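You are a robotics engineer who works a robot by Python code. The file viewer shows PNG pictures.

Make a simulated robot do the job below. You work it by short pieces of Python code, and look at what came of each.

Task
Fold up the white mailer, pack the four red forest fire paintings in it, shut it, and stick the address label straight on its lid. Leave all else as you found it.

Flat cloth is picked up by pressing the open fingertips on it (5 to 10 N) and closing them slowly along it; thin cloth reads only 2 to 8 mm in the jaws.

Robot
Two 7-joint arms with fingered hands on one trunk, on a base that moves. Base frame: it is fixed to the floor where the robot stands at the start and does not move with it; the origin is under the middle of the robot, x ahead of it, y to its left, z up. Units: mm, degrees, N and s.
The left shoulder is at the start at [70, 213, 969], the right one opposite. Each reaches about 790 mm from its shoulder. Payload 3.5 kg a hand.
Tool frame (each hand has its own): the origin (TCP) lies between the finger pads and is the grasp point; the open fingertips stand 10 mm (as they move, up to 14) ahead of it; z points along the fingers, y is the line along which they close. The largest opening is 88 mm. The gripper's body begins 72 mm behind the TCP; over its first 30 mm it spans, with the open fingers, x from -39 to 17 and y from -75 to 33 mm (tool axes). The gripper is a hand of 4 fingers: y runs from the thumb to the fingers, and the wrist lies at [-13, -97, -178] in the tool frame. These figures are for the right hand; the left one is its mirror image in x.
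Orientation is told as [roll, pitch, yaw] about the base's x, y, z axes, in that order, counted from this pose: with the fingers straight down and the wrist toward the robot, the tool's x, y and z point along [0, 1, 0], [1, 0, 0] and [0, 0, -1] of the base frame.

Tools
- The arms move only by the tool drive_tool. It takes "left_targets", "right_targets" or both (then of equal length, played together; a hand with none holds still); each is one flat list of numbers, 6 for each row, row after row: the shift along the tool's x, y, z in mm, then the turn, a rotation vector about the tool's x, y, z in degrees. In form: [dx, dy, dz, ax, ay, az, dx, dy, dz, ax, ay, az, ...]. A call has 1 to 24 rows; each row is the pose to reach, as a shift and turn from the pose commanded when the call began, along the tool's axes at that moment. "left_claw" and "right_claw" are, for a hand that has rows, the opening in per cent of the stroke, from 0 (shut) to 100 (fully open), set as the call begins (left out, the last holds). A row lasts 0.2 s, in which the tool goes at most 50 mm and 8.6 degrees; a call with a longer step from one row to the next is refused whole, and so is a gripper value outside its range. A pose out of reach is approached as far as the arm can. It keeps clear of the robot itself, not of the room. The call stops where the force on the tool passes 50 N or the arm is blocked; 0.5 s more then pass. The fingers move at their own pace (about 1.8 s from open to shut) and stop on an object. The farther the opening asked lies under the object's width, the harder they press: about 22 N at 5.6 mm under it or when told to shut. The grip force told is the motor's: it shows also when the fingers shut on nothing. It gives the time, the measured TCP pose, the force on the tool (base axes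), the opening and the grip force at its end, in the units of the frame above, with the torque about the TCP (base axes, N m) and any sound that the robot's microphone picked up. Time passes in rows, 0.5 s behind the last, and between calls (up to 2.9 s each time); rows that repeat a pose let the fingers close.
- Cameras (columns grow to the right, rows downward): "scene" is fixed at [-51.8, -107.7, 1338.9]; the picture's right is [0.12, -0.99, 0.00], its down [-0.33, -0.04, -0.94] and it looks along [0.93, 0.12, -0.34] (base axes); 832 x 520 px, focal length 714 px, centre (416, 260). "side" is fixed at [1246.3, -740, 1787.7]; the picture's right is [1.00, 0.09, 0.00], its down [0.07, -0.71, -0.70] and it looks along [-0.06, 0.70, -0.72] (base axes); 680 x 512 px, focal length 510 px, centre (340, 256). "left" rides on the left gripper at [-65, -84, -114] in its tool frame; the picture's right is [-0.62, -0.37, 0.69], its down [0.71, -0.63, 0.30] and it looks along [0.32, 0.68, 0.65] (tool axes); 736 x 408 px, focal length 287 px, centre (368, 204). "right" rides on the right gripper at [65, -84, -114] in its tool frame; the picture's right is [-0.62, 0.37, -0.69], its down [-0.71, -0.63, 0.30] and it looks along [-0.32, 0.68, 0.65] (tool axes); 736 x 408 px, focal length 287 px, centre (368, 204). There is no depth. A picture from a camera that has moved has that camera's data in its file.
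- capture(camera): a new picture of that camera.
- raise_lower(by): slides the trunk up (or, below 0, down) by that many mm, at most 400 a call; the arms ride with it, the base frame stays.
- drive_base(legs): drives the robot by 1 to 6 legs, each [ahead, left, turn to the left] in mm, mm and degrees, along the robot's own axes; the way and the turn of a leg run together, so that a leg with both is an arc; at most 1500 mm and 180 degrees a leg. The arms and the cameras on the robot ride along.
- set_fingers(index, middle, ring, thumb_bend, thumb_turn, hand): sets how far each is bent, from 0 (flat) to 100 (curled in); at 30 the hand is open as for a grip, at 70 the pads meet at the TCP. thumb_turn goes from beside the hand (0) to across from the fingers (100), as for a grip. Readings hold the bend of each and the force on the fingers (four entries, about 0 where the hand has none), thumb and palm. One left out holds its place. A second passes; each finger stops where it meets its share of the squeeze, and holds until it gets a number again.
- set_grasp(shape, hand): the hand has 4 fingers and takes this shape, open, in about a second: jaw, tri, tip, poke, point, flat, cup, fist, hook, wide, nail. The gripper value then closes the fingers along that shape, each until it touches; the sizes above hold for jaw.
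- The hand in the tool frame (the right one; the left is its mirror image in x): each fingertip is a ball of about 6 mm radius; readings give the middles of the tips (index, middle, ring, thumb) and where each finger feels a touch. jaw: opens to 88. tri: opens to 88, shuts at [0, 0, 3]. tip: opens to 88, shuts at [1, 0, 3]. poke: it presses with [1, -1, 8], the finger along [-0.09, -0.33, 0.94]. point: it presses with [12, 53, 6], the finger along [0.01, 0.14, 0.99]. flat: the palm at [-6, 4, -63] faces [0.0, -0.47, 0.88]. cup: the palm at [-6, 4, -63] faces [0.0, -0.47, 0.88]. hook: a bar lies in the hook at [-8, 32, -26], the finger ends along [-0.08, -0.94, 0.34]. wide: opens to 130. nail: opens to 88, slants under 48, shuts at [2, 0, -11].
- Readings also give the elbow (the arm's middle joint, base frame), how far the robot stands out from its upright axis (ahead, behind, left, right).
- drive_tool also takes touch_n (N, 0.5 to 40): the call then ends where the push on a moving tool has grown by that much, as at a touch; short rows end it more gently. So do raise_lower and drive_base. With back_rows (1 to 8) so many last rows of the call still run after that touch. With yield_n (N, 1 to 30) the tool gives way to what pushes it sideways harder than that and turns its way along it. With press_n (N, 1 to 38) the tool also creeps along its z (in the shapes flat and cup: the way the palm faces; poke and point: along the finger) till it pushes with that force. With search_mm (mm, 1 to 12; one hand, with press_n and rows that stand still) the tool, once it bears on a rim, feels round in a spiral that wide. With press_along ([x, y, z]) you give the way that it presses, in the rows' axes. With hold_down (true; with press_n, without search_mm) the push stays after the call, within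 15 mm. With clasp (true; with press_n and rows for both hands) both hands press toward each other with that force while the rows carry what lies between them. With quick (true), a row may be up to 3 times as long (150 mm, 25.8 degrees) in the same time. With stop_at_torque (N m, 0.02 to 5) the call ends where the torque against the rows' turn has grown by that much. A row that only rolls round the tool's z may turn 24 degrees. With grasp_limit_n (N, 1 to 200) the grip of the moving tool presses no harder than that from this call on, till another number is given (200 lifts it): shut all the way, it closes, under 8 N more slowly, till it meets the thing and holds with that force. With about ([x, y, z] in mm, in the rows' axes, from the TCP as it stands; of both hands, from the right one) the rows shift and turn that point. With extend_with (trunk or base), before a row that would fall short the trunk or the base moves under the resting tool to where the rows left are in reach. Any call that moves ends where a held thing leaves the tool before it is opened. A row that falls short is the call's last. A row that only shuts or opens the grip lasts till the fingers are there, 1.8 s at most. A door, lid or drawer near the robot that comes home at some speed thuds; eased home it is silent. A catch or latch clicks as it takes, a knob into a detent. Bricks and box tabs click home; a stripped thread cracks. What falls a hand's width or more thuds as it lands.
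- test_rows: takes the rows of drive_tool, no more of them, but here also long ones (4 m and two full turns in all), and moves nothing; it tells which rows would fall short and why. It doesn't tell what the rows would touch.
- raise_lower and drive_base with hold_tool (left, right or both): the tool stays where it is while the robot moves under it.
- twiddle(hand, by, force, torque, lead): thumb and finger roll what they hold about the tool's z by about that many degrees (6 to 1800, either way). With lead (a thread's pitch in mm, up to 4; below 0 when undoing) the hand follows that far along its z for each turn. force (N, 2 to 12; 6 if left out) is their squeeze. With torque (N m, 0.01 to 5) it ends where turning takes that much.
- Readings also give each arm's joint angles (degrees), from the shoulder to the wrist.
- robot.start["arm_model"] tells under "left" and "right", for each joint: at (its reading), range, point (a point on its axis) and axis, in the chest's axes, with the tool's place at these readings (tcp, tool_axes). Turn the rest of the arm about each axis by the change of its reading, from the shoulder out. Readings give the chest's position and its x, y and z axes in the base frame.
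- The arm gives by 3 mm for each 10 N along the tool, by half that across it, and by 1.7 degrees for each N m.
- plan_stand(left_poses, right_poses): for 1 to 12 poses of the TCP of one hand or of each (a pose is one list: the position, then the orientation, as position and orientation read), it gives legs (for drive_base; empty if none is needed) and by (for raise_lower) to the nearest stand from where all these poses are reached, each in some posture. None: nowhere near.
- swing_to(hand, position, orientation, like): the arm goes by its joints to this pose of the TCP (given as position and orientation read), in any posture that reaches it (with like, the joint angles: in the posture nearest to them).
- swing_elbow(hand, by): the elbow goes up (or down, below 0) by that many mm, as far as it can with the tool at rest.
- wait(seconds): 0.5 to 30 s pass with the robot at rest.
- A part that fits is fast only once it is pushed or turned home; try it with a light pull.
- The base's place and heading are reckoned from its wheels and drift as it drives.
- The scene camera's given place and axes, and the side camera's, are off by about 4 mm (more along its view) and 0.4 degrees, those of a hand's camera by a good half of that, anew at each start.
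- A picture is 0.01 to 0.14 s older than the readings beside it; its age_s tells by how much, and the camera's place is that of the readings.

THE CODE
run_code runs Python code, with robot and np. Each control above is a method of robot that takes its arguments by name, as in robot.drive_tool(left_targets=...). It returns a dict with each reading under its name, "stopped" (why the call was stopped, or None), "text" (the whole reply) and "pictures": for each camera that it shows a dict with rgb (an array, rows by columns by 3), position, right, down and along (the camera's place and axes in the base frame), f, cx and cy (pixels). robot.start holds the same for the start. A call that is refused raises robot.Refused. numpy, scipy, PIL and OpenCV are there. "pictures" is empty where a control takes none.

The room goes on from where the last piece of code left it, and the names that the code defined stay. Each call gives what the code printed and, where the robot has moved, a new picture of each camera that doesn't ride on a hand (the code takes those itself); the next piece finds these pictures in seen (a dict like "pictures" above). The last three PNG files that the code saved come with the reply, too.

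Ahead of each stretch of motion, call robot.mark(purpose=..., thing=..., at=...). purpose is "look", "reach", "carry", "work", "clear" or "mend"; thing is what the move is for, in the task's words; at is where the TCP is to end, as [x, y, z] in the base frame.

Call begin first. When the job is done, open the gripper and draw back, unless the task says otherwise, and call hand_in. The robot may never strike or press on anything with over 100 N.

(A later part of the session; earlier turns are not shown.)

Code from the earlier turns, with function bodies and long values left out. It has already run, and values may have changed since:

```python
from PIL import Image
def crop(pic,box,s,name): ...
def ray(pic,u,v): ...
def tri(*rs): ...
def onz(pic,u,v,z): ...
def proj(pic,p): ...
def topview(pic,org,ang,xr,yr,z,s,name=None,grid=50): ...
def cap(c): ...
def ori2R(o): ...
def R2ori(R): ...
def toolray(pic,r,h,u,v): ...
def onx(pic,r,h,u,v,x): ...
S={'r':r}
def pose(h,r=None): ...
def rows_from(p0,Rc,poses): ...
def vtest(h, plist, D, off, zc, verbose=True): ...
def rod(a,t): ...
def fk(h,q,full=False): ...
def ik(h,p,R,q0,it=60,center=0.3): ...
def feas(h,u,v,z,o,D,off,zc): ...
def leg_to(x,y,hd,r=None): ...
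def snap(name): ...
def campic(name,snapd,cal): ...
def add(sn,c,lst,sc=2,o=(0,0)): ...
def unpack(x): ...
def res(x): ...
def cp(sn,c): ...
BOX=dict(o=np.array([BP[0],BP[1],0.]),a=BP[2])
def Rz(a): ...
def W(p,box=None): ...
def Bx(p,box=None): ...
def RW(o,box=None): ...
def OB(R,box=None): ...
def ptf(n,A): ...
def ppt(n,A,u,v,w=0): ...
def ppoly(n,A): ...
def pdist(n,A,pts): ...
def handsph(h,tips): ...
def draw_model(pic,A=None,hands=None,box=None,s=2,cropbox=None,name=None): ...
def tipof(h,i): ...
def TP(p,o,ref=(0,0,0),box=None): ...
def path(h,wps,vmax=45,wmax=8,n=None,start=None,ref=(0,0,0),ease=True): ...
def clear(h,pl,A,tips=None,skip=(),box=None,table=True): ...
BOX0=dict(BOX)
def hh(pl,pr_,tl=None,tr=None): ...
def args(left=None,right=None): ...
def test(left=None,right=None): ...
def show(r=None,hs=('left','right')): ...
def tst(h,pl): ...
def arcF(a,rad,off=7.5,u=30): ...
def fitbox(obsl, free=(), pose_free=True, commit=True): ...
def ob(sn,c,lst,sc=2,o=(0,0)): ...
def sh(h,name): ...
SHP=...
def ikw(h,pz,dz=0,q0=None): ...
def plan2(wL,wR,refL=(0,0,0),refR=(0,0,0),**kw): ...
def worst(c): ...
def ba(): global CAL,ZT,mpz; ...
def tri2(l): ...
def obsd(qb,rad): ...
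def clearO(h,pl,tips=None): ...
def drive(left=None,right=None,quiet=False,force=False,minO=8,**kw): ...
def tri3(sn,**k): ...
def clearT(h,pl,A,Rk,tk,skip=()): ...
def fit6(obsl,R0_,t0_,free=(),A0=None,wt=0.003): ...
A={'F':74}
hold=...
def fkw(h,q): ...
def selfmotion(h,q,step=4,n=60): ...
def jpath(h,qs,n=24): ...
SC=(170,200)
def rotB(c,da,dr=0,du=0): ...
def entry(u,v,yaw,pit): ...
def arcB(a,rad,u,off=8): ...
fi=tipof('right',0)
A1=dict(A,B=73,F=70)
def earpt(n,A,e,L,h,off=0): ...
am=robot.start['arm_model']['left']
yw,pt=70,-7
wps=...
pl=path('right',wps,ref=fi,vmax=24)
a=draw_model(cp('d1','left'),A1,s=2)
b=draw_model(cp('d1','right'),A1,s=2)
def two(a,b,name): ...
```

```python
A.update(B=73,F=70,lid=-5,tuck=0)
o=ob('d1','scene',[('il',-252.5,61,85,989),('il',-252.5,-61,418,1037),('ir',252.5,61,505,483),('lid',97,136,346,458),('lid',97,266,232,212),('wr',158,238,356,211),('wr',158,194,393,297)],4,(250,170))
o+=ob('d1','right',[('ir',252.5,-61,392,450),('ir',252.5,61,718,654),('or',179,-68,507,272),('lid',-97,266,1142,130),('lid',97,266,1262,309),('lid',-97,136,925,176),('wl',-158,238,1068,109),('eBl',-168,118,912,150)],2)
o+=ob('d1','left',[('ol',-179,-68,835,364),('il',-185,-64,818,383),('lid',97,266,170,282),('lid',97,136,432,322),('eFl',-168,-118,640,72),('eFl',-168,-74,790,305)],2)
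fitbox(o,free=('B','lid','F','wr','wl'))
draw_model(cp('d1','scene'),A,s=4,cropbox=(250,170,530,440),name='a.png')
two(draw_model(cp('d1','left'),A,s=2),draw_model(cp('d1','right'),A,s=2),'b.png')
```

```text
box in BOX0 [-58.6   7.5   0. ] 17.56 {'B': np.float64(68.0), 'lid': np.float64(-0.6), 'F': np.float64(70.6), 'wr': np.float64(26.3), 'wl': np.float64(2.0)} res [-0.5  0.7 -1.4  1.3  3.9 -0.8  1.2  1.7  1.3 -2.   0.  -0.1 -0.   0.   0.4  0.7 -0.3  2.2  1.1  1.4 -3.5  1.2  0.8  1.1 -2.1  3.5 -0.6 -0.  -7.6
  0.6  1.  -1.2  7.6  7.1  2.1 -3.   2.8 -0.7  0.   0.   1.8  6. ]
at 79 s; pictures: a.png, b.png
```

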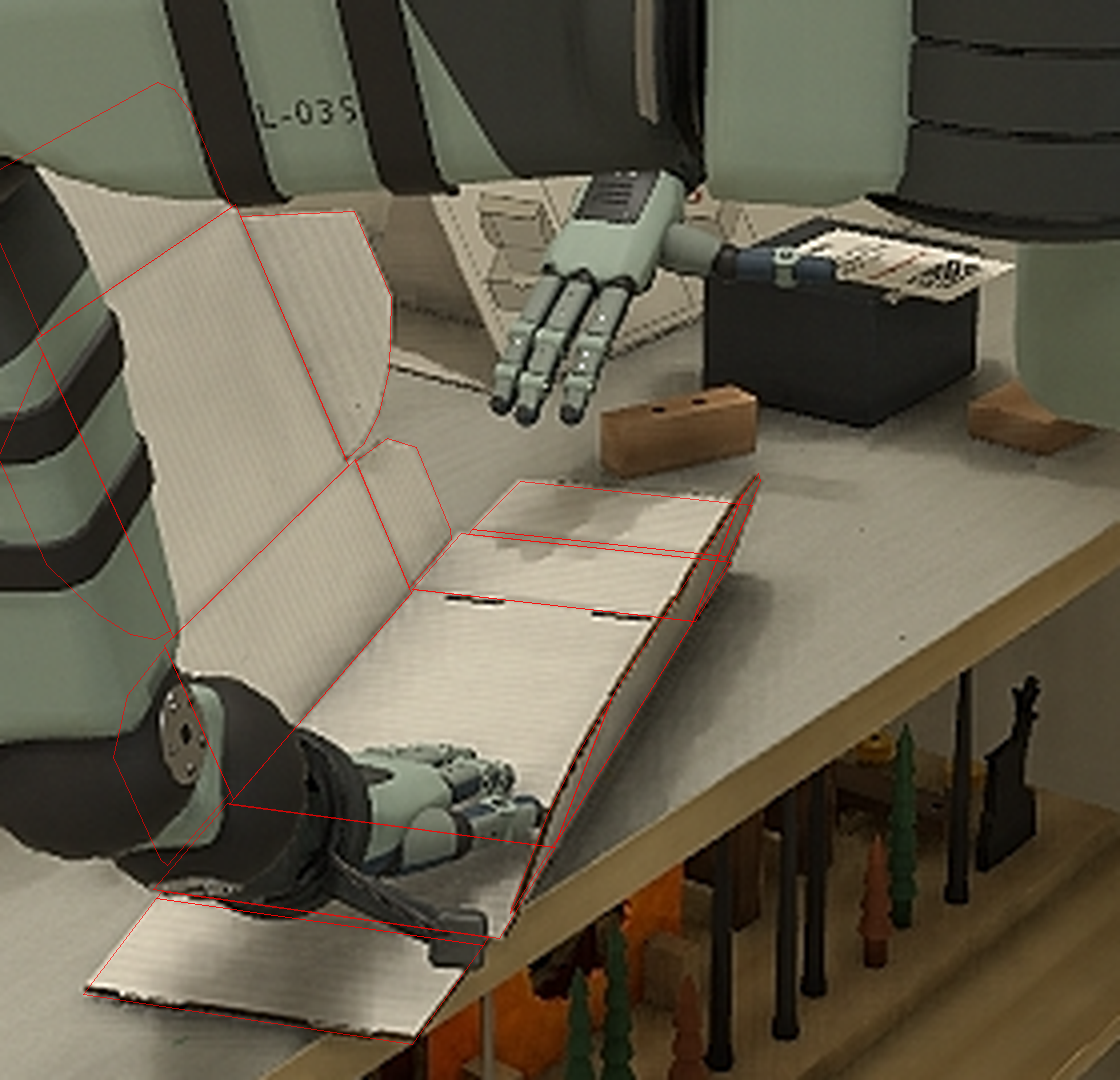

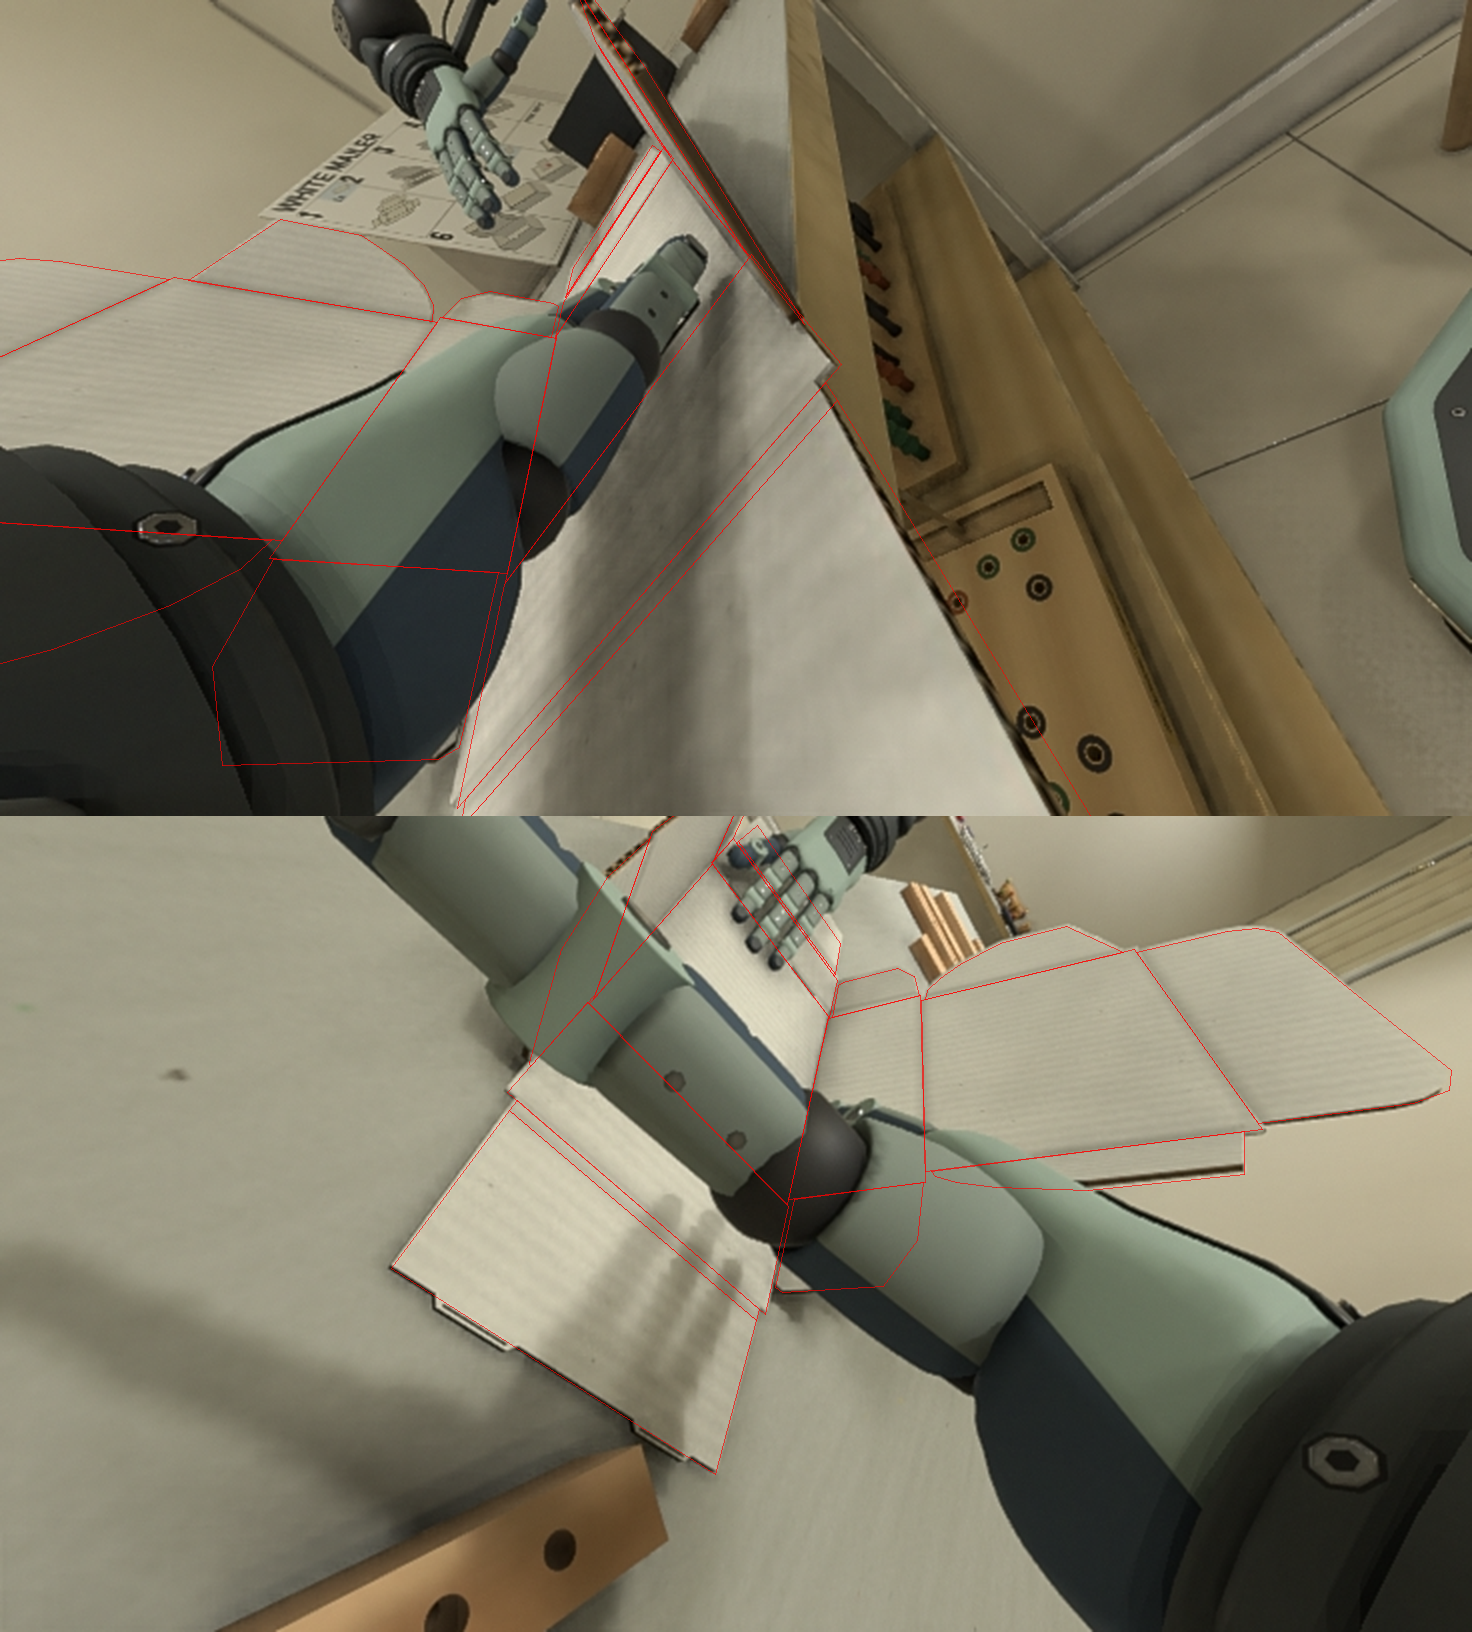

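```python
fm=np.array(SHP['flat'][1])
oR=(0,-8,82)
wps=[TP((90,6,42),(0,-7,81),fm),TP((22,4,20),oR,fm),TP((15,4,11),oR,fm)]
pl=path('right',wps,ref=fm,vmax=35)
print(len(pl),tst('right',pl),clear('right',pl,A,tips=sh('right','flat')),min(hh([pose('left')],pl,tr=sh('right','flat'))))
```

```text
6 every row is in reach [(45, 'ringT', 'eBr'), (44, 'thT', 'eFr'), (34, 'midT', 'base'), (25, 'midT', 'base'), (15, 'midT', 'base'), (3, 'midT', 'base')] (65, 'midT', 'midT')
at 79 s; pictures: scene, side
```

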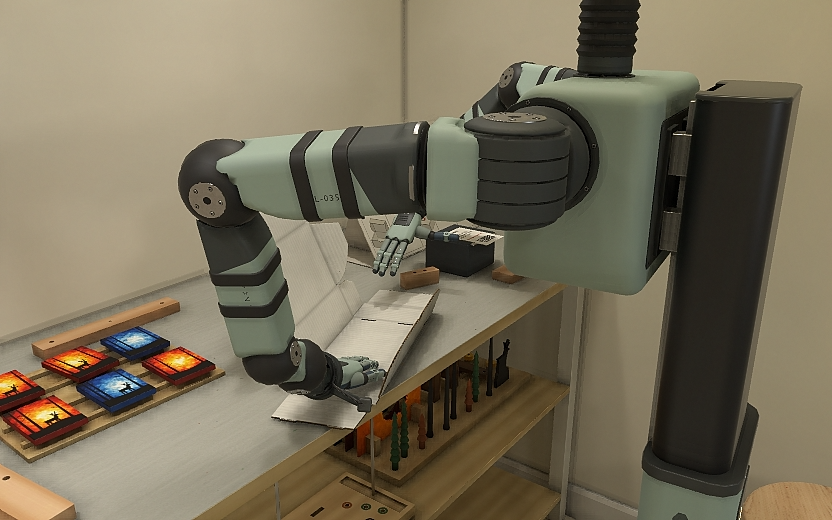

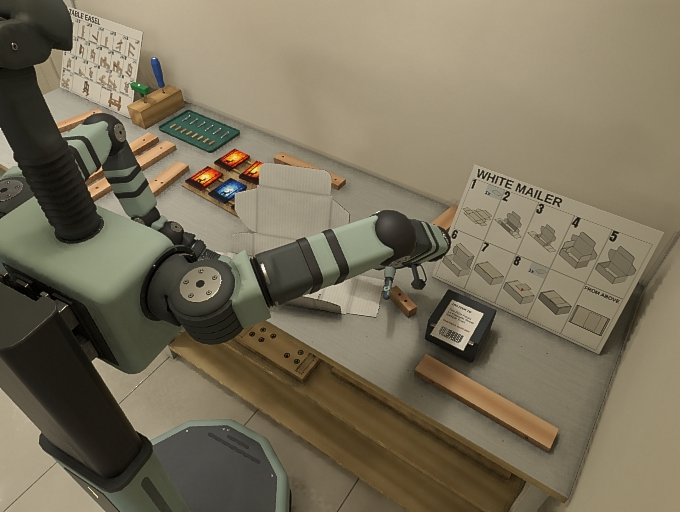

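```python
def earpose(h,n,Aw,e,L,hh_,o,tips,gap=0,use=(0,1,2)):
    Ak=dict(Aw,**{n:e});Rp,tp=ptf(n,Ak);nr=Rp[:,2];R=Rz(BOX['a']).T@RW(o)
    T=np.array([tips[i] for i in use])@R.T;s=T@nr;w=np.exp((s-s.max())/4);w/=w.sum();c=w@T;c=c+nr*(s.max()-c@nr)
    p=earpt(n,Aw,e,L,hh_,7+gap)-c
    return (W(p),RW(o)),Ak
def ok(h,pz,dz=0):
    q,e,m=ikw(h,pz,dz,q0=S['r'][h+'_joint angles']);return (q.tolist(),e,m)
for shp,pt in(('flat',0),('jaw0',-40)):
    tp_=sh('left',shp);print(shp)
    for n,lst in(('eBl',[(0,-90),(30,-90),(60,-88),(90,-85),(125,-80)]),('eFl',[(0,-85),(30,-90),(60,-95),(90,-100),(125,-105)])):
        for e,yw in lst:
            pz,Ak=earpose('left',n,A,e,42,30,(0,pt,yw),tp_)
            print(n,e,Bx(pz[0]).round(),clear('left',[pz],Ak,tips=tp_,skip=('idxT','midT','ringT')),ok('left',pz),tst('left',[pz])[:90])
```

```text
flat
eBl 0 [-228.   94.    5.] [(-5, 'idx', 'eBl')] ([107, 21, 4, 94, -28, -13, -88], 0, 44) every row is in reach
eBl 30 [-226.   74.   13.] [(2, 'idx', 'eBl')] ([109, 21, 3, 100, -27, -9, -89], 0, 44) every row is in reach
eBl 60 [-216.   49.   21.] [(6, 'idx', 'eBl')] ([112, 21, 5, 108, -25, -3, -89], 0, 36) every row is in reach
eBl 90 [-200.   24.   28.] [(9, 'mid', 'eBl')] ([113, 22, 8, 115, -21, 4, -88], 0, 29) every row is in reach
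eBl 125 [-168.    9.   25.] [(9, 'ring', 'eBl')] ([110, 22, 17, 117, -14, 13, -83], 0, 27) every row is in reach
eFl 0 [-227. -119.    7.] [(-3, 'ring', 'eFl')] ([102, 25, 3, 137, -34, 29, -112], 0, 7) every row is in reach
eFl 30 [-228.  -91.   15.] [(2, 'ring', 'eFl')] ([108, 22, 1, 133, -32, 19, -108], 0, 11) every row is in reach
eFl 60 [-218.  -63.   21.] [(6, 'ring', 'eFl')] ([112, 20, 2, 128, -28, 11, -104], 0, 16) every row is in reach
eFl 90 [-201.  -36.   26.] [(9, 'mid', 'eFl')] ([113, 19, 6, 121, -24, 2, -101], 0, 23) every row is in reach
eFl 125 [-171.  -21.   25.] [(10, 'mid', 'eFl')] ([111, 17, 12, 115, -19, -4, -100], 0, 29) every row is in reach
jaw0
eBl 0 [-154.   90.   24.] [(-7, 'idx', 'eBl')] ([75, 40, 39, 78, -46, -30, -98], 0, 38) every row is in reach
eBl 30 [-152.   69.   33.] [(-4, 'idx', 'eBl')] ([79, 41, 35, 85, -46, -26, -101], 0, 38) every row is in reach
eBl 60 [-140.   51.   39.] [(1, 'idx', 'eBl')] ([81, 41, 32, 92, -47, -19, -104], 0, 37) every row is in reach
eBl 90 [-119.   34.   43.] [(3, 'ring', 'eBl')] ([82, 39, 31, 98, -47, -11, -107], 0, 37) every row is in reach
eBl 125 [-90.  24.  41.] [(0, 'ring', 'eBl')] ([79, 35, 33, 101, -48, 0, -110], 0, 36) every row is in reach
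eFl 0 [-150. -107.   23.] [(-8, 'ring', 'eFl')] ([69, 45, 27, 119, -52, -5, -135], 0, 25) every row is in reach
eFl 30 [-150.  -86.   30.] [(-8, 'ring', 'eFl')] ([77, 43, 23, 115, -50, -10, -128], 0, 29) every row is in reach
eFl 60 [-140.  -66.   37.] [(-4, 'ring', 'eFl')] ([82, 40, 22, 111, -49, -14, -121], 0, 33) every row is in reach
eFl 90 [-121.  -48.   41.] [(-2, 'ring', 'eFl')] ([84, 35, 24, 104, -47, -18, -114], 0, 37) every row is in reach
eFl 125 [-94. -38.  41.] [(5, 'idx', 'eFl')] ([84, 30, 27, 97, -46, -22, -109], 0, 38) every row is in reach
at 79 s; pictures: scene, side
```

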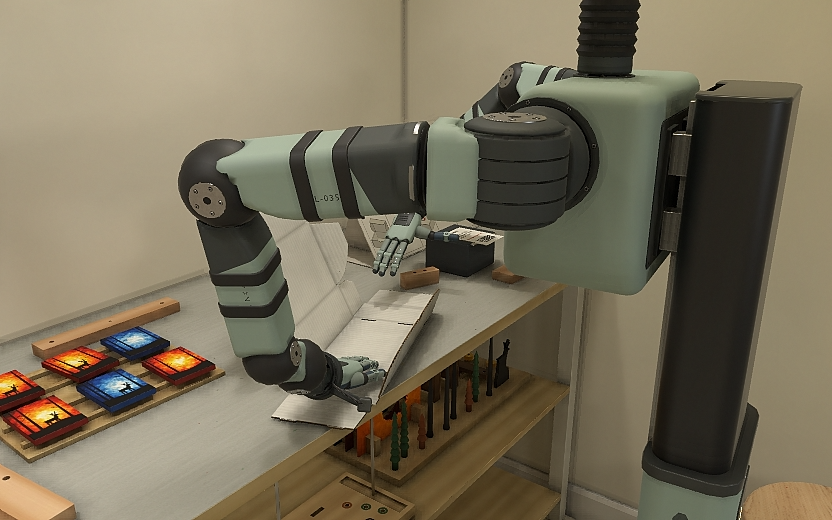

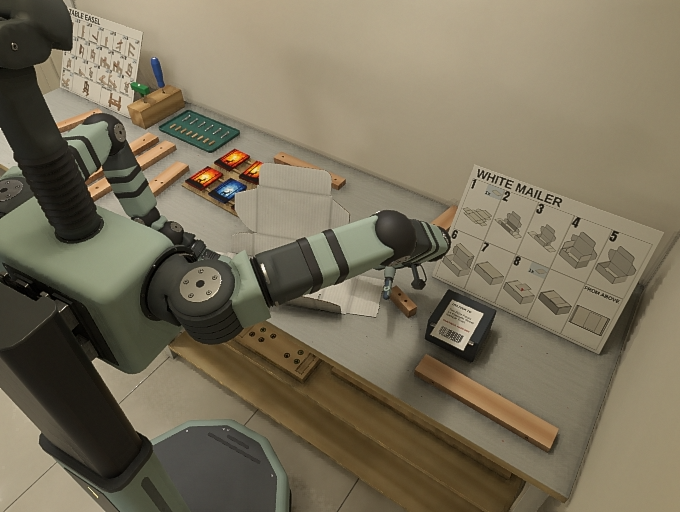

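```python
robot.mark(purpose='reach',thing='floor of the white mailer',at=pl[-1][0].tolist())
S['r']=robot.set_fingers(thumb_bend=70,thumb_turn=0,index=8,middle=0,ring=7,hand='right');print(S['r']['right_fingertips'])
fm=tipof('right',1)
wps=[TP((90,6,42),(0,-7,81),fm),TP((22,4,20),oR,fm),TP((15,4,11),oR,fm)]
pl=path('right',wps,ref=fm,vmax=35)
c=clear('right',pl,A);print(c)
assert min(x[0] for x in c)>=0
drive(right=pl)
def hold(h,n,rows=4):
    p,R=pose(h);d=R.T@np.array([0,0,-1.])
    S['r']=robot.drive_tool(**{h+'_targets':[0.]*6*rows},press_n=n,press_along=d.tolist(),hold_down=True);show(hs=(h,))
robot.mark(purpose='work',thing='hold the white mailer down',at=(pose('right')[0]-[0,0,8]).tolist())
hold('right',22)
```

```text
[[9.7, 73.8, -13.4], [-9.5, 89.7, -18.2], [-25.4, 76.3, -13.6], [77.4, 12.7, -51.2]]
[(45, 'ringT', 'eBr'), (27, 'thT', 'eFr'), (3, 'thT', 'eFr'), (-5, 'th', 'eFr'), (-7, 'th', 'F'), (-6, 'th', 'F')]
Traceback (most recent call last):
  File "code77", line 7, in <module>
    assert min(x[0] for x in c)>=0
           ^^^^^^^^^^^^^^^^^^^^^^^
AssertionError
at 80 s; pictures: scene, side
```

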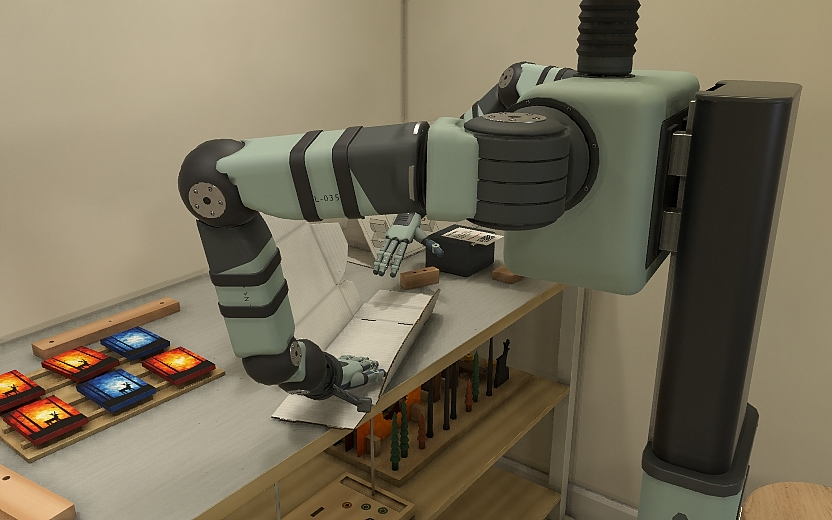

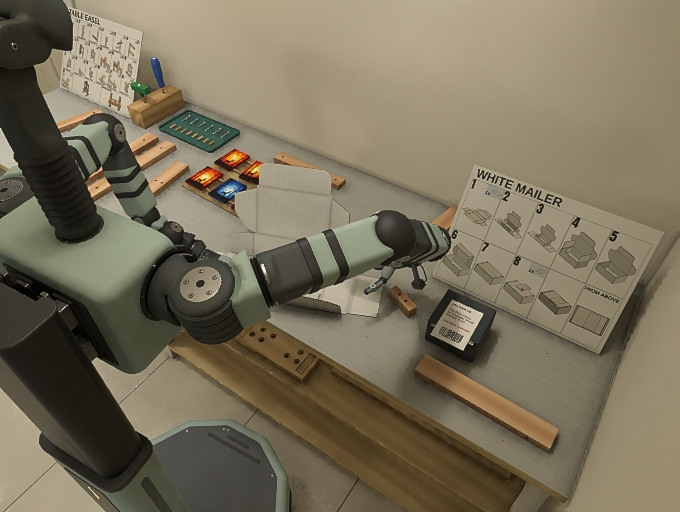

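```python
def rd():
    r=robot.capture(camera='right');return r
r=rd();print(r.keys());print(r.get('right_fingertips'),r.get('right_bend'),r.get('clock'));print(S['r']['right_bend'],S['r']['right_shape'])
```

```text
dict_keys(['stopped', 'text', 'taken', 'pictures'])
None None None
[7.0, 0.0, 7.0, 79.0, 14.0] fingers
at 80 s; pictures: none, as the robot has not moved
```

```python
S['r']=robot.set_grasp(shape='flat',hand='right');print(S['r']['right_fingertips'])
fm=tipof('right',1)
wps=[TP((90,6,42),(0,-7,81),fm),TP((22,4,20),oR,fm),TP((15,4,11),oR,fm)]
pl=path('right',wps,ref=fm,vmax=35)
c=clear('right',pl,A);print(c)
assert min(x[0] for x in c)>=0
drive(right=pl)
def hold(h,n,rows=4):
    p,R=pose(h);d=R.T@np.array([0,0,-1.])
    S['r']=robot.drive_tool(**{h+'_targets':[0.]*6*rows},press_n=n,press_along=d.tolist(),hold_down=True);show(hs=(h,))
robot.mark(purpose='work',thing='hold the white mailer down',at=(pose('right')[0]-[0,0,8]).tolist())
hold('right',22)
```

```text
[[10.0, 80.7, -20.8], [-9.5, 89.7, -18.2], [-26.4, 81.5, -19.7], [34.2, 47.2, -39.9]]
[(46, 'ringT', 'eBr'), (44, 'thT', 'eFr'), (34, 'thT', 'eFr'), (25, 'midT', 'base'), (15, 'midT', 'base'), (3, 'midT', 'base')]
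t 83.1 stopped None {}
right tcp [ 99.6 -18.  -18.8] ori [-0.1 -7.9 82.3] F [0.6 1.2 0.1] w 80.5 ff [0.0, 0.0, 0.0, 0.1, 0.1, 0.1] 
   idx [ 21.9 -17.5  12.8] th [ 53.9 -45.8  26.5] q [  95   32   22   83  -15  -37 -116]
{'left_still pressing with': 18, 'left_touch': [[-9.6, 78.9, -15.9], [9.4, 87.9, -14.8], [26.7, 80.2, -16.4], None], "right joints allow a turn about the tool's z of": [340.0, -110.0], 'stops so far': 1}
t 84.4 stopped None {}
right tcp [ 97.9 -17.8 -29.8] ori [ -0.8 -10.   82.5] F [ 3.8 -2.3 12.6] w 0.0 ff [5.6, 5.7, 2.1, 0.0, 0.0, 0.2] 
   idx [ 20.6 -18.2   6.5] th [ 53.8 -46.5  16.6] q [  91   32   24   80  -18  -39 -116]
{'left_mean force': [-2.09, 1.9, 17.61], 'left_still pressing with': 18, 'left_touch': [[-9.6, 80.1, -16.1], [9.1, 87.8, -14.0], [27.6, 79.4, -16.6], None], 'right_mean force': [3.17, -1.28, 7.61], 'right_still pressing with': 22, 'right_touch': [[10.3, 80.7, -17.7], [-8.3, 90.8, -16.5], [-27.4, 82.5, -17.9], None], "right joints allow a turn about the tool's z of": [310.0, -120.0], 'stops so far': 1}
at 84 s; pictures: scene, side
```

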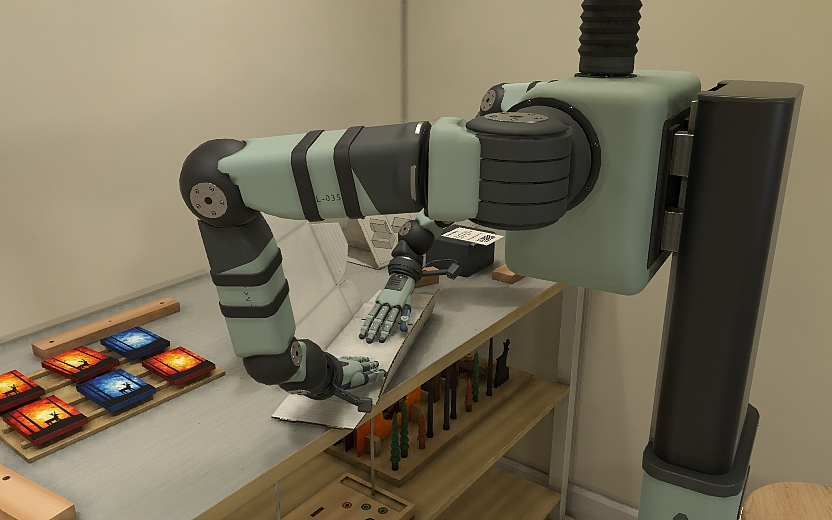

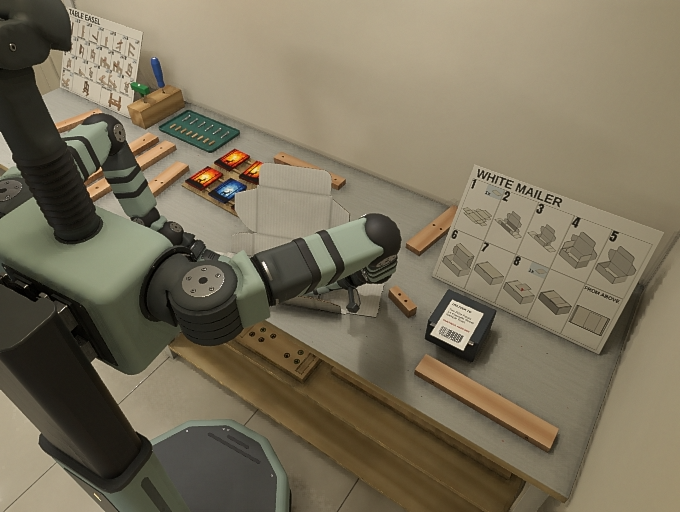

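```python
fiL=tipof('left',0);tL=sh('left','flat')
pt=-8
pre=[TP((-85,-28,26),(0,-13,-93),fiL),TP((-170,5,36),(0,-10,-92),fiL),TP((-196,55,34),(0,pt,-93),fiL),TP((-190,98,30),(0,pt,-95),fiL),earpose('left','eBl',A,0,44,28,(0,pt,-96),tL,gap=12)[0]]
p1=path('left',pre,ref=fiL,vmax=32)
print(len(p1),tst('left',p1),clear('left',p1,A),min(clearO('left',p1)))
arc=[earpose('left','eBl',dict(A,B=b),e,L,28,(0,pt,yw),tL) for e,b,L,yw in((0,72,43,-96),(25,77,42,-94),(50,78,41,-91),(75,75,40,-88),(100,70,40,-85),(128,66,40,-82))]
for pz,Ak in arc: print(Bx(pz[0]+pz[1]@fiL).round(),clear('left',[pz],Ak,skip=('idxT','midT','ringT')))
p2=path('left',[a[0] for a in arc],ref=fiL,vmax=14,start=p1[-1]);print(len(p2))
```

```text
10 every row is in reach [(9, 'midT', 'base'), (19, 'midT', 'base'), (23, 'midT', 'ol'), (25, 'midT', 'ol'), (22, 'ringT', 'eBl'), (14, 'ringT', 'eBl'), (13, 'midT', 'eBl'), (21, 'midT', 'table'), (14, 'idxT', 'eBl'), (10, 'midT', 'table')] (48, 'ring', 'rack')
[-149.   82.   24.] [(-1, 'idx', 'eBl')]
[-147.   62.   30.] [(4, 'idx', 'eBl')]
[-140.   43.   34.] [(7, 'idx', 'eBl')]
[-129.   25.   39.] [(9, 'mid', 'eBl')]
[-112.   16.   44.] [(10, 'mid', 'eBl')]
[-87.  15.  43.] [(10, 'ring', 'eBl')]
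11
at 84 s; pictures: scene, side
```

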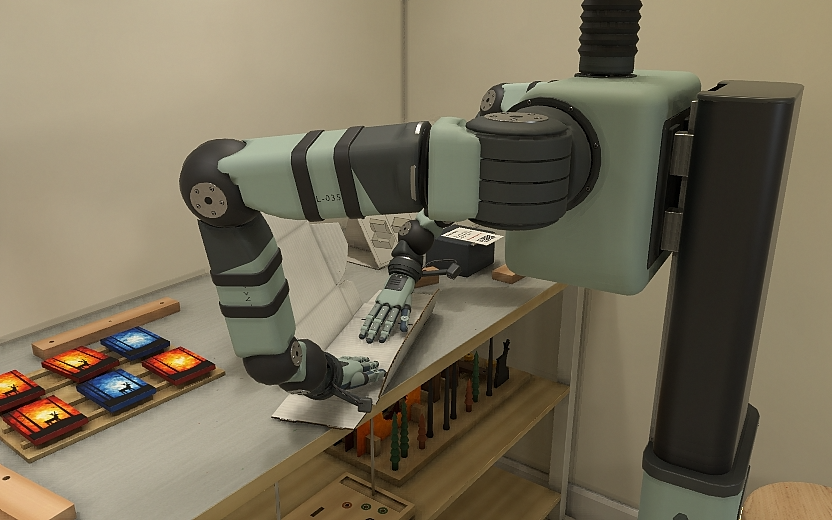

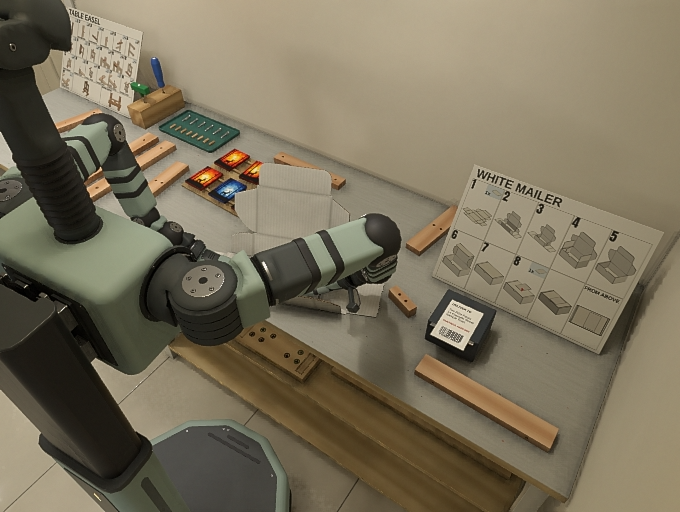

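```python
robot.mark(purpose='reach',thing='back left ear of the white mailer',at=p1[-1][0].tolist())
drive(left=path('left',[TP((-85,-28,34),(0,-15,-93),fiL),TP((-175,10,45),(0,-12,-92),fiL)],ref=fiL,vmax=34))
fiL=tipof('left',0)
pre=[TP((-196,55,34),(0,pt,-93),fiL),TP((-190,98,30),(0,pt,-95),fiL),earpose('left','eBl',A,0,44,30,(0,pt,-96),tL,gap=10)[0]]
p1=path('left',pre,ref=fiL,vmax=30);c=clear('left',p1,A);print(c);assert min(x[0] for x in c)>5
drive(left=p1)
p2=path('left',[a[0] for a in arc[:3]],ref=fiL,vmax=14)
robot.mark(purpose='work',thing='fold the back left ear in',at=arc[-1][0][0].tolist())
drive(left=p2);show(hs=('right',))
def look(n,Ak=None,sc=(250,170,530,440)):
    snap(n);Ak=Ak or A
    draw_model(cp(n,'scene'),Ak,s=4,cropbox=sc,name='a.png')
    two(draw_model(cp(n,'left'),Ak,s=2),draw_model(cp(n,'right'),Ak,s=2),'b.png')
look('d2',arc[2][1])
```

```text
t 86.9 stopped None {}
left tcp [-248.3   22.3    5.7] ori [ -0.3  -8.8 -92.5] F [-0.1 -0.2  0.6] w 0.0 ff [0.0, 0.1, 0.1, 0.0, 0.0, 0.0] 
   idx [-174.1    9.5   35.2] th [-208.6  -13.3   52.6] q [ 106   28   -3  107  -39   -8 -102]
{'right_still pressing with': 22, 'right_touch': [[10.9, 81.2, -18.4], [-9.6, 90.4, -16.2], [-28.0, 81.0, -17.3], None], "left joints allow a turn about the tool's z of": [120.0, -70.0], 'stops so far': 1}
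[(16, 'ringT', 'eBl'), (13, 'midT', 'eBl'), (14, 'midT', 'eBl'), (22, 'idxT', 'eBl'), (14, 'idxT', 'eBl'), (10, 'idx', 'eBl')]
t 88.6 stopped None {}
left tcp [-224.6  111.   -10.9] ori [ -0.2  -8.2 -95.9] F [-0.3 -1.3  0.1] w 0.0 ff [0.0, 0.0, 0.1, 0.0, 0.0, 0.1] 
   idx [-151.    93.7   17.8] th [-186.6   73.    35.5] q [ 98  24   5  80 -39 -23 -89]
{'right_still pressing with': 22, 'right_touch': [[10.0, 78.7, -15.9], [-9.6, 88.5, -12.8], [-27.4, 79.7, -14.8], None], "left joints allow a turn about the tool's z of": [130.0, -310.0], 'stops so far': 1}
t 90.3 stopped None {}
left tcp [-218.4   55.9    3.3] ori [  0.3  -7.9 -90.9] F [-1.1  1.5 -0.8] w 0.0 ff [1.2, 0.0, 0.0, 0.0, 0.0, 0.0] 
   idx [-141.9   44.9   33.3] th [-177.    21.    49.2] q [105  25   3 101 -36  -8 -95]
{'left_touch': [[-13.4, 87.1, -19.6], None, None, None], 'right_still pressing with': 22, 'right_touch': [[11.4, 79.5, -17.6], [-8.9, 89.4, -14.0], [-26.8, 80.9, -16.3], None], "left joints allow a turn about the tool's z of": [130.0, -80.0], 'stops so far': 1}
t 90.3 stopped None {}
right tcp [ 94.8 -14.8 -29.2] ori [ -1.2 -11.8  83. ] F [ 3.  -2.5 21.8] w 0.0 ff [3.6, 15.4, 3.2, 0.0, 0.0, 0.0] 
   idx [ 19.2 -15.6   7.5] th [ 52.4 -44.3  18.2] q [  90   33   24   78  -19  -40 -116]
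{'left_touch': [[-13.4, 87.1, -19.6], None, None, None], 'right_still pressing with': 22, 'right_touch': [[11.4, 79.5, -17.6], [-8.9, 89.4, -14.0], [-26.8, 80.9, -16.3], None], "left joints allow a turn about the tool's z of": [130.0, -80.0], 'stops so far': 1}
at 90 s; pictures: scene, side, a.png, b.png
```

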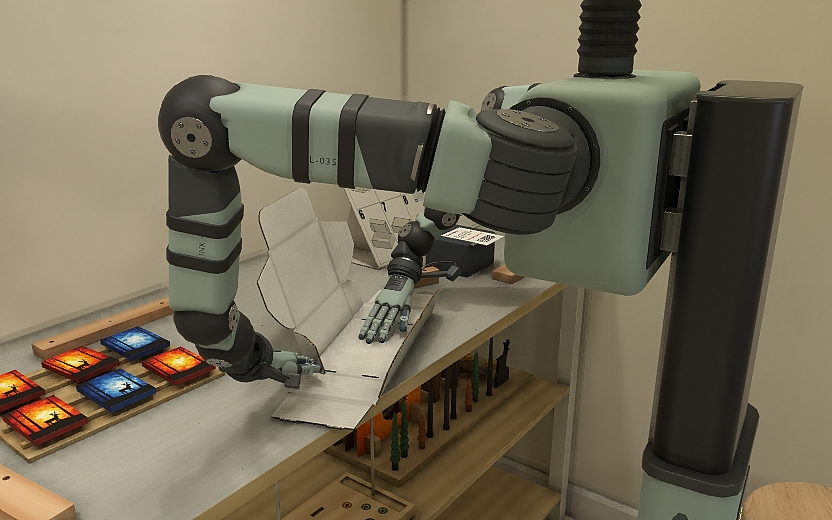

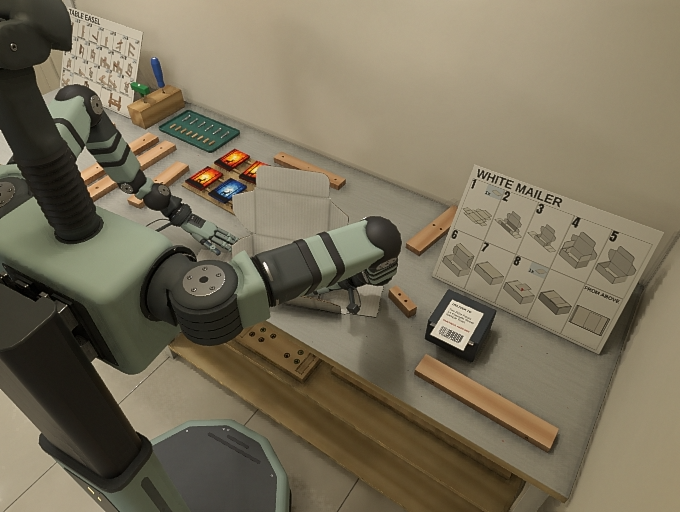

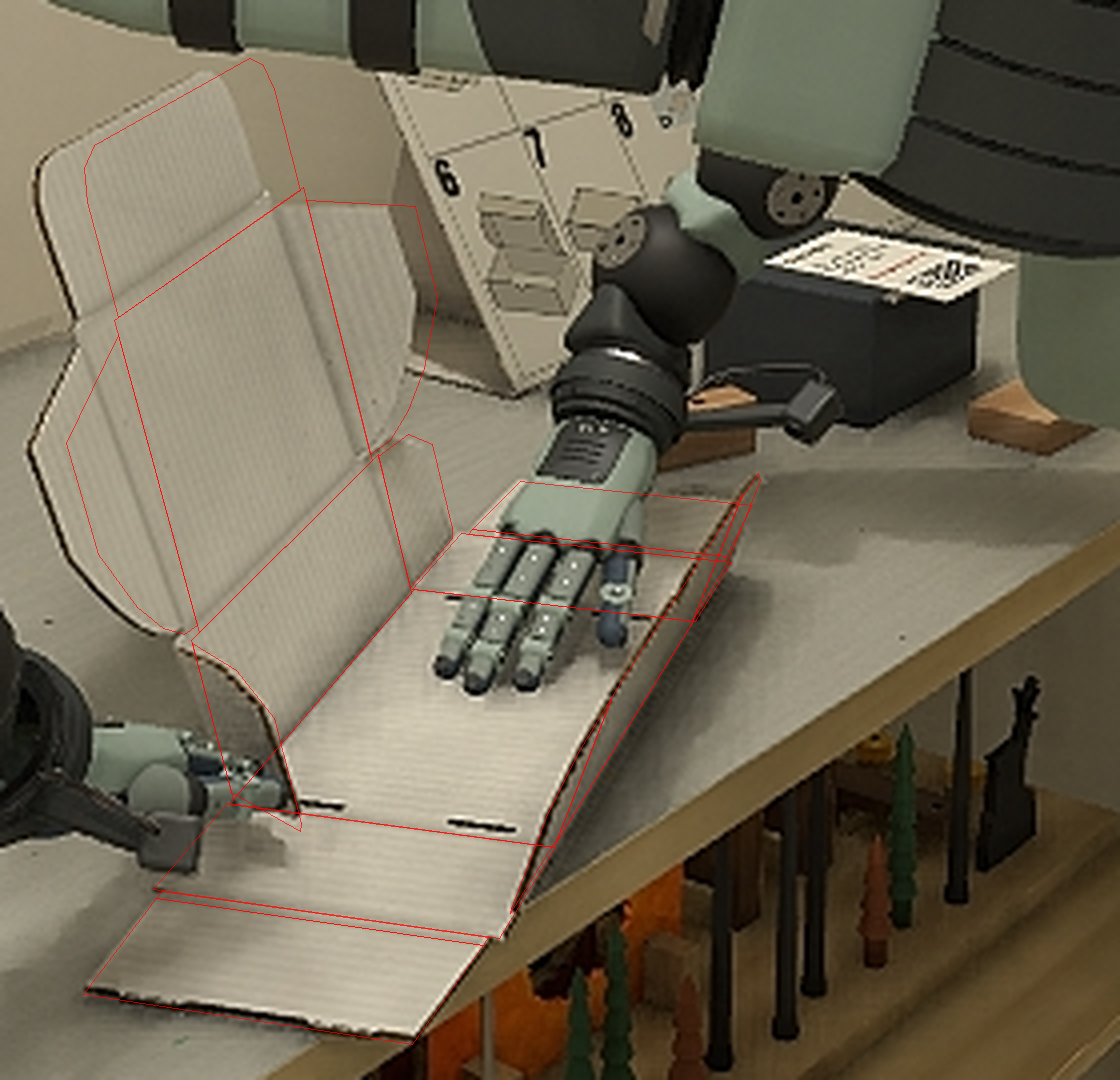

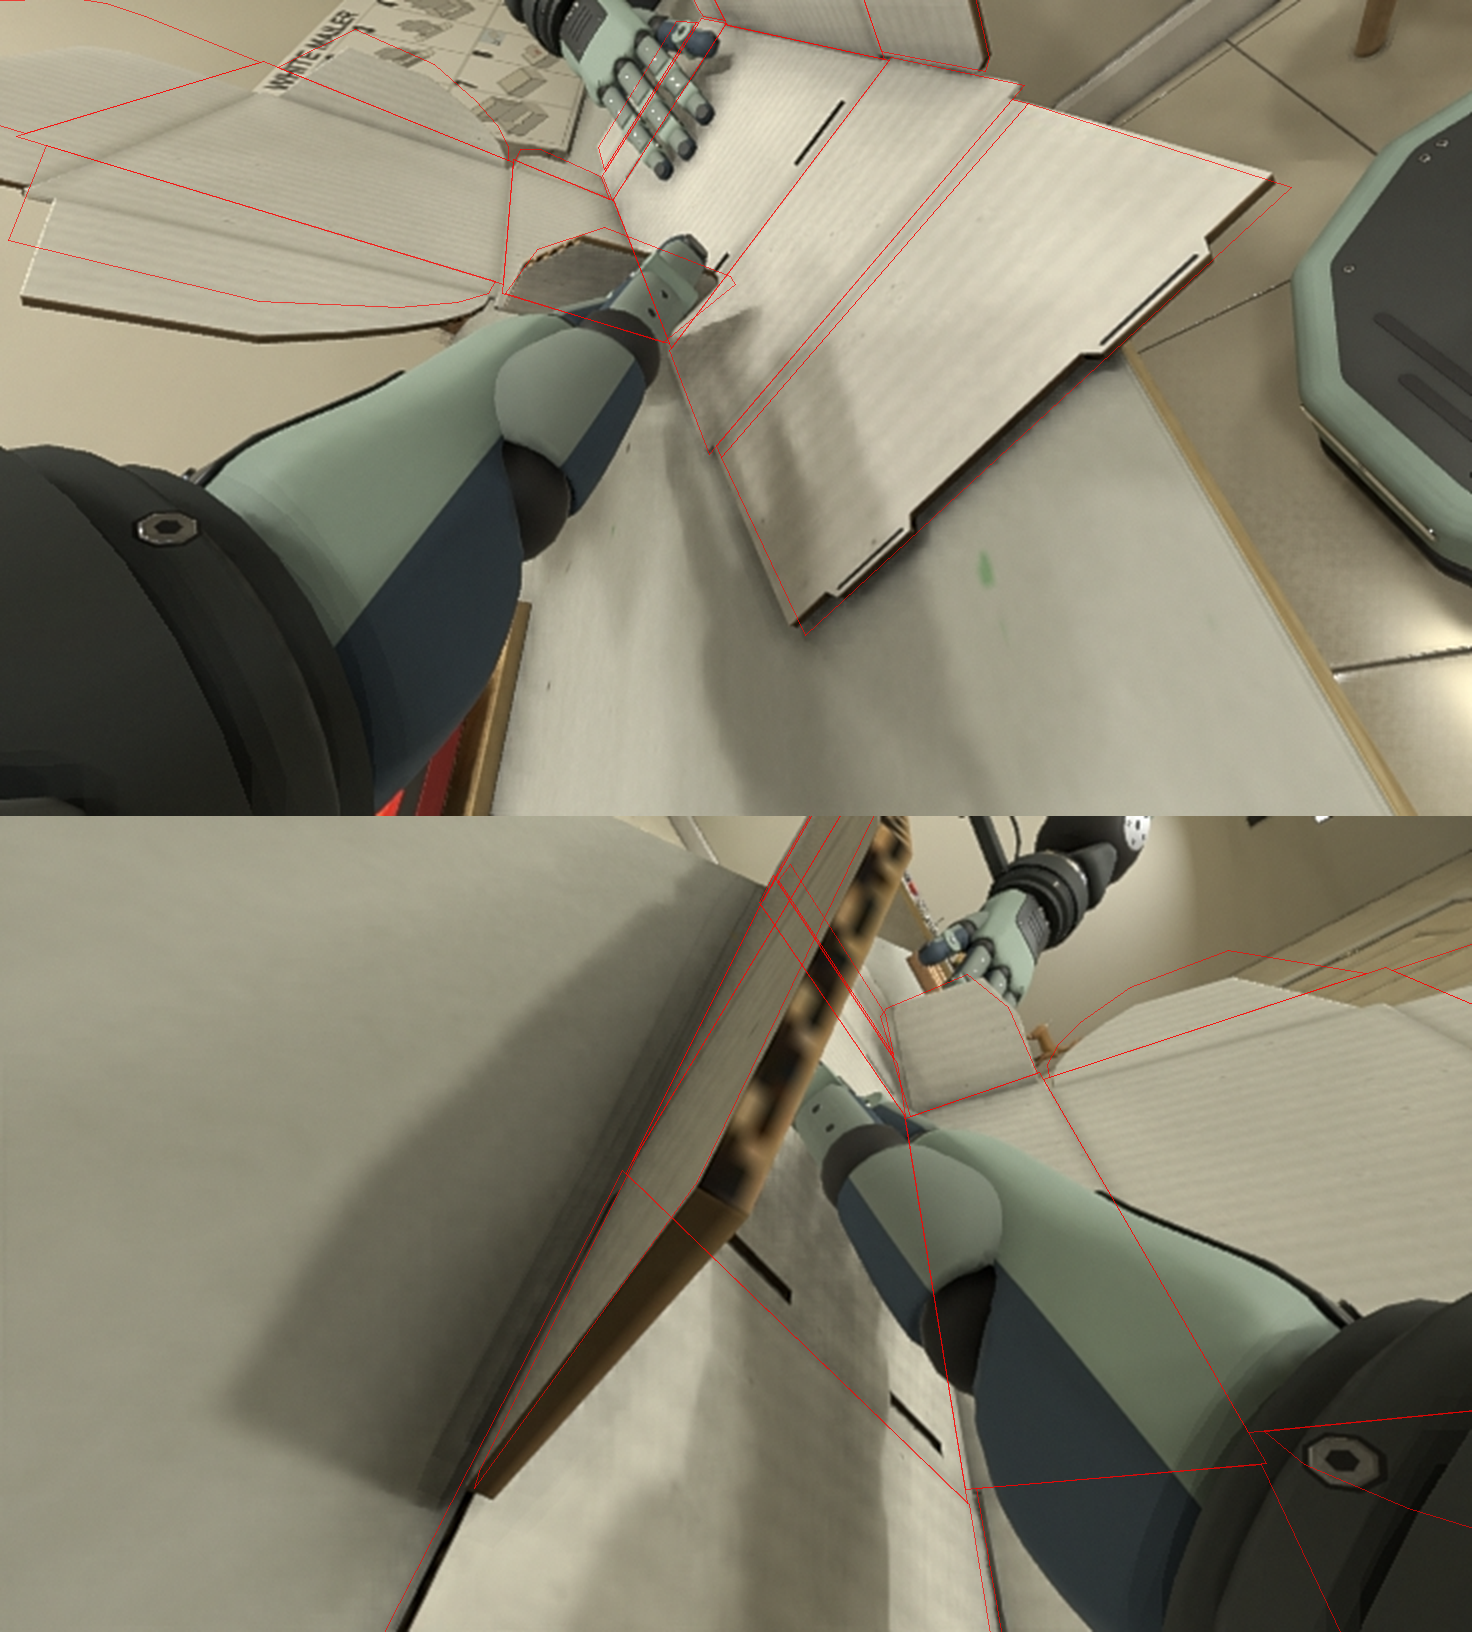

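```python
arc2=[earpose('left','eBl',dict(A,B=b),e,L,28,(0,pt,yw),tL) for e,b,L,yw in((75,73,40,-88),(100,69,40,-85),(122,66,40,-82),(142,64,41,-79))]
for pz,Ak in arc2: print(Bx(pz[0]+pz[1]@fiL).round(),clear('left',[pz],Ak,skip=('idxT','midT','ringT')))
p2=path('left',[a[0] for a in arc2],ref=fiL,vmax=15);print(len(p2))
drive(left=p2)
snap('d3')
A['eBl']=75
pre=[TP((-100,8,43),(0,pt,-84),fiL),TP((-165,-5,42),(0,-10,-88),fiL),TP((-197,-60,36),(0,-12,-90),fiL),TP((-196,-125,30),(0,-13,-90),fiL),earpose('left','eFl',A,0,44,30,(0,-13,-90),tL,gap=12)[0]]
p1=path('left',pre,ref=fiL,vmax=34)
print(len(p1),tst('left',p1),clear('left',p1,A),ok('left',p1[-1]))
```

```text
[-130.   27.   38.] [(9, 'mid', 'eBl')]
[-114.   17.   42.] [(10, 'mid', 'eBl')]
[-93.  16.  41.] [(10, 'mid', 'eBl')]
[-76.  17.  38.] [(9, 'ring', 'eBl')]
7
t 92.4 stopped None {}
left tcp [-151.4   11.7    9.1] ori [ -0.2  -8.1 -79. ] F [-1.7 -0.8  0.2] w 80.7 ff [0.0, 0.0, 0.7, 0.1, 0.0, 0.1] 
   idx [-74.2  16.4  41.3] th [-103.9  -13.6   55.4] q [104  19  10 114 -31  16 -87]
{'left_touch': [None, None, [30.9, 86.2, -17.6], None], 'right_still pressing with': 22, 'right_touch': [[10.2, 79.9, -16.7], [-8.5, 88.8, -14.6], [-27.6, 81.1, -16.5], None], "left joints allow a turn about the tool's z of": [140.0, -50.0], 'stops so far': 1}
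10 every row is in reach [(-6, 'mid', 'eBl'), (-8, 'mid', 'eBl'), (12, 'midT', 'eBl'), (32, 'ringT', 'ol'), (29, 'ringT', 'il'), (24, 'idxT', 'eFl'), (12, 'midT', 'eFl'), (22, 'ringT', 'eFl'), (15, 'ringT', 'eFl'), (11, 'ring', 'eFl')] ([90, 32, 1, 128, -48, 13, -128], 0, 16)
at 93 s; pictures: scene, side
```

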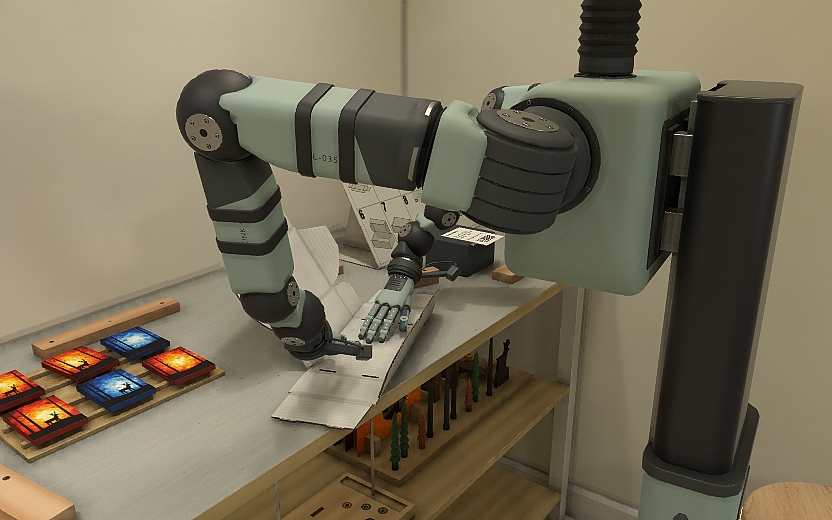

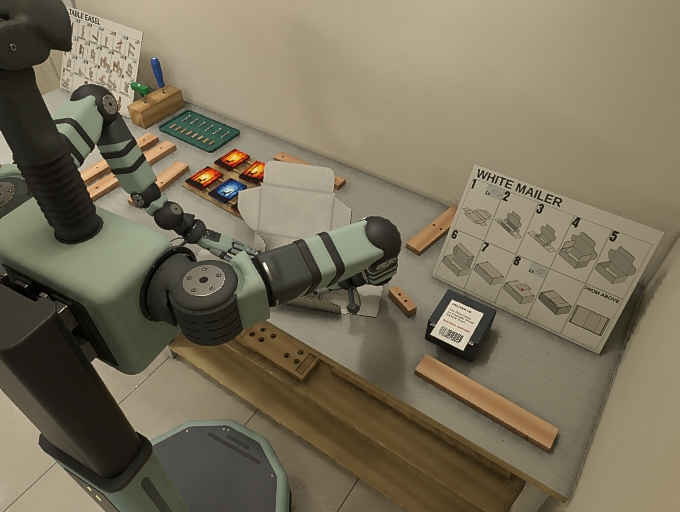

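```python
robot.mark(purpose='reach',thing='front left ear of the white mailer',at=p1[-1][0].tolist())
drive(left=p1)
A['eBl']=70
look('d4')
```

```text
t 95.1 stopped None {}
left tcp [-224.3 -124.1  -15.1] ori [  0.1 -12.7 -90. ] F [-0.1  0.1  0.9] w 80.7 ff [0.0, 0.0, 0.0, 0.1, 0.0, 0.0] 
   idx [-150.5 -134.4   23.1] th [-186.4 -158.2   34.3] q [  91   32    1  128  -48   13 -129]
{'right_still pressing with': 22, 'right_touch': [[9.2, 78.9, -16.4], [-9.1, 88.3, -12.6], [-26.4, 79.5, -14.1], None], "left joints allow a turn about the tool's z of": [110.0, -60.0], 'stops so far': 1}
at 95 s; pictures: scene, side, a.png, b.png
```

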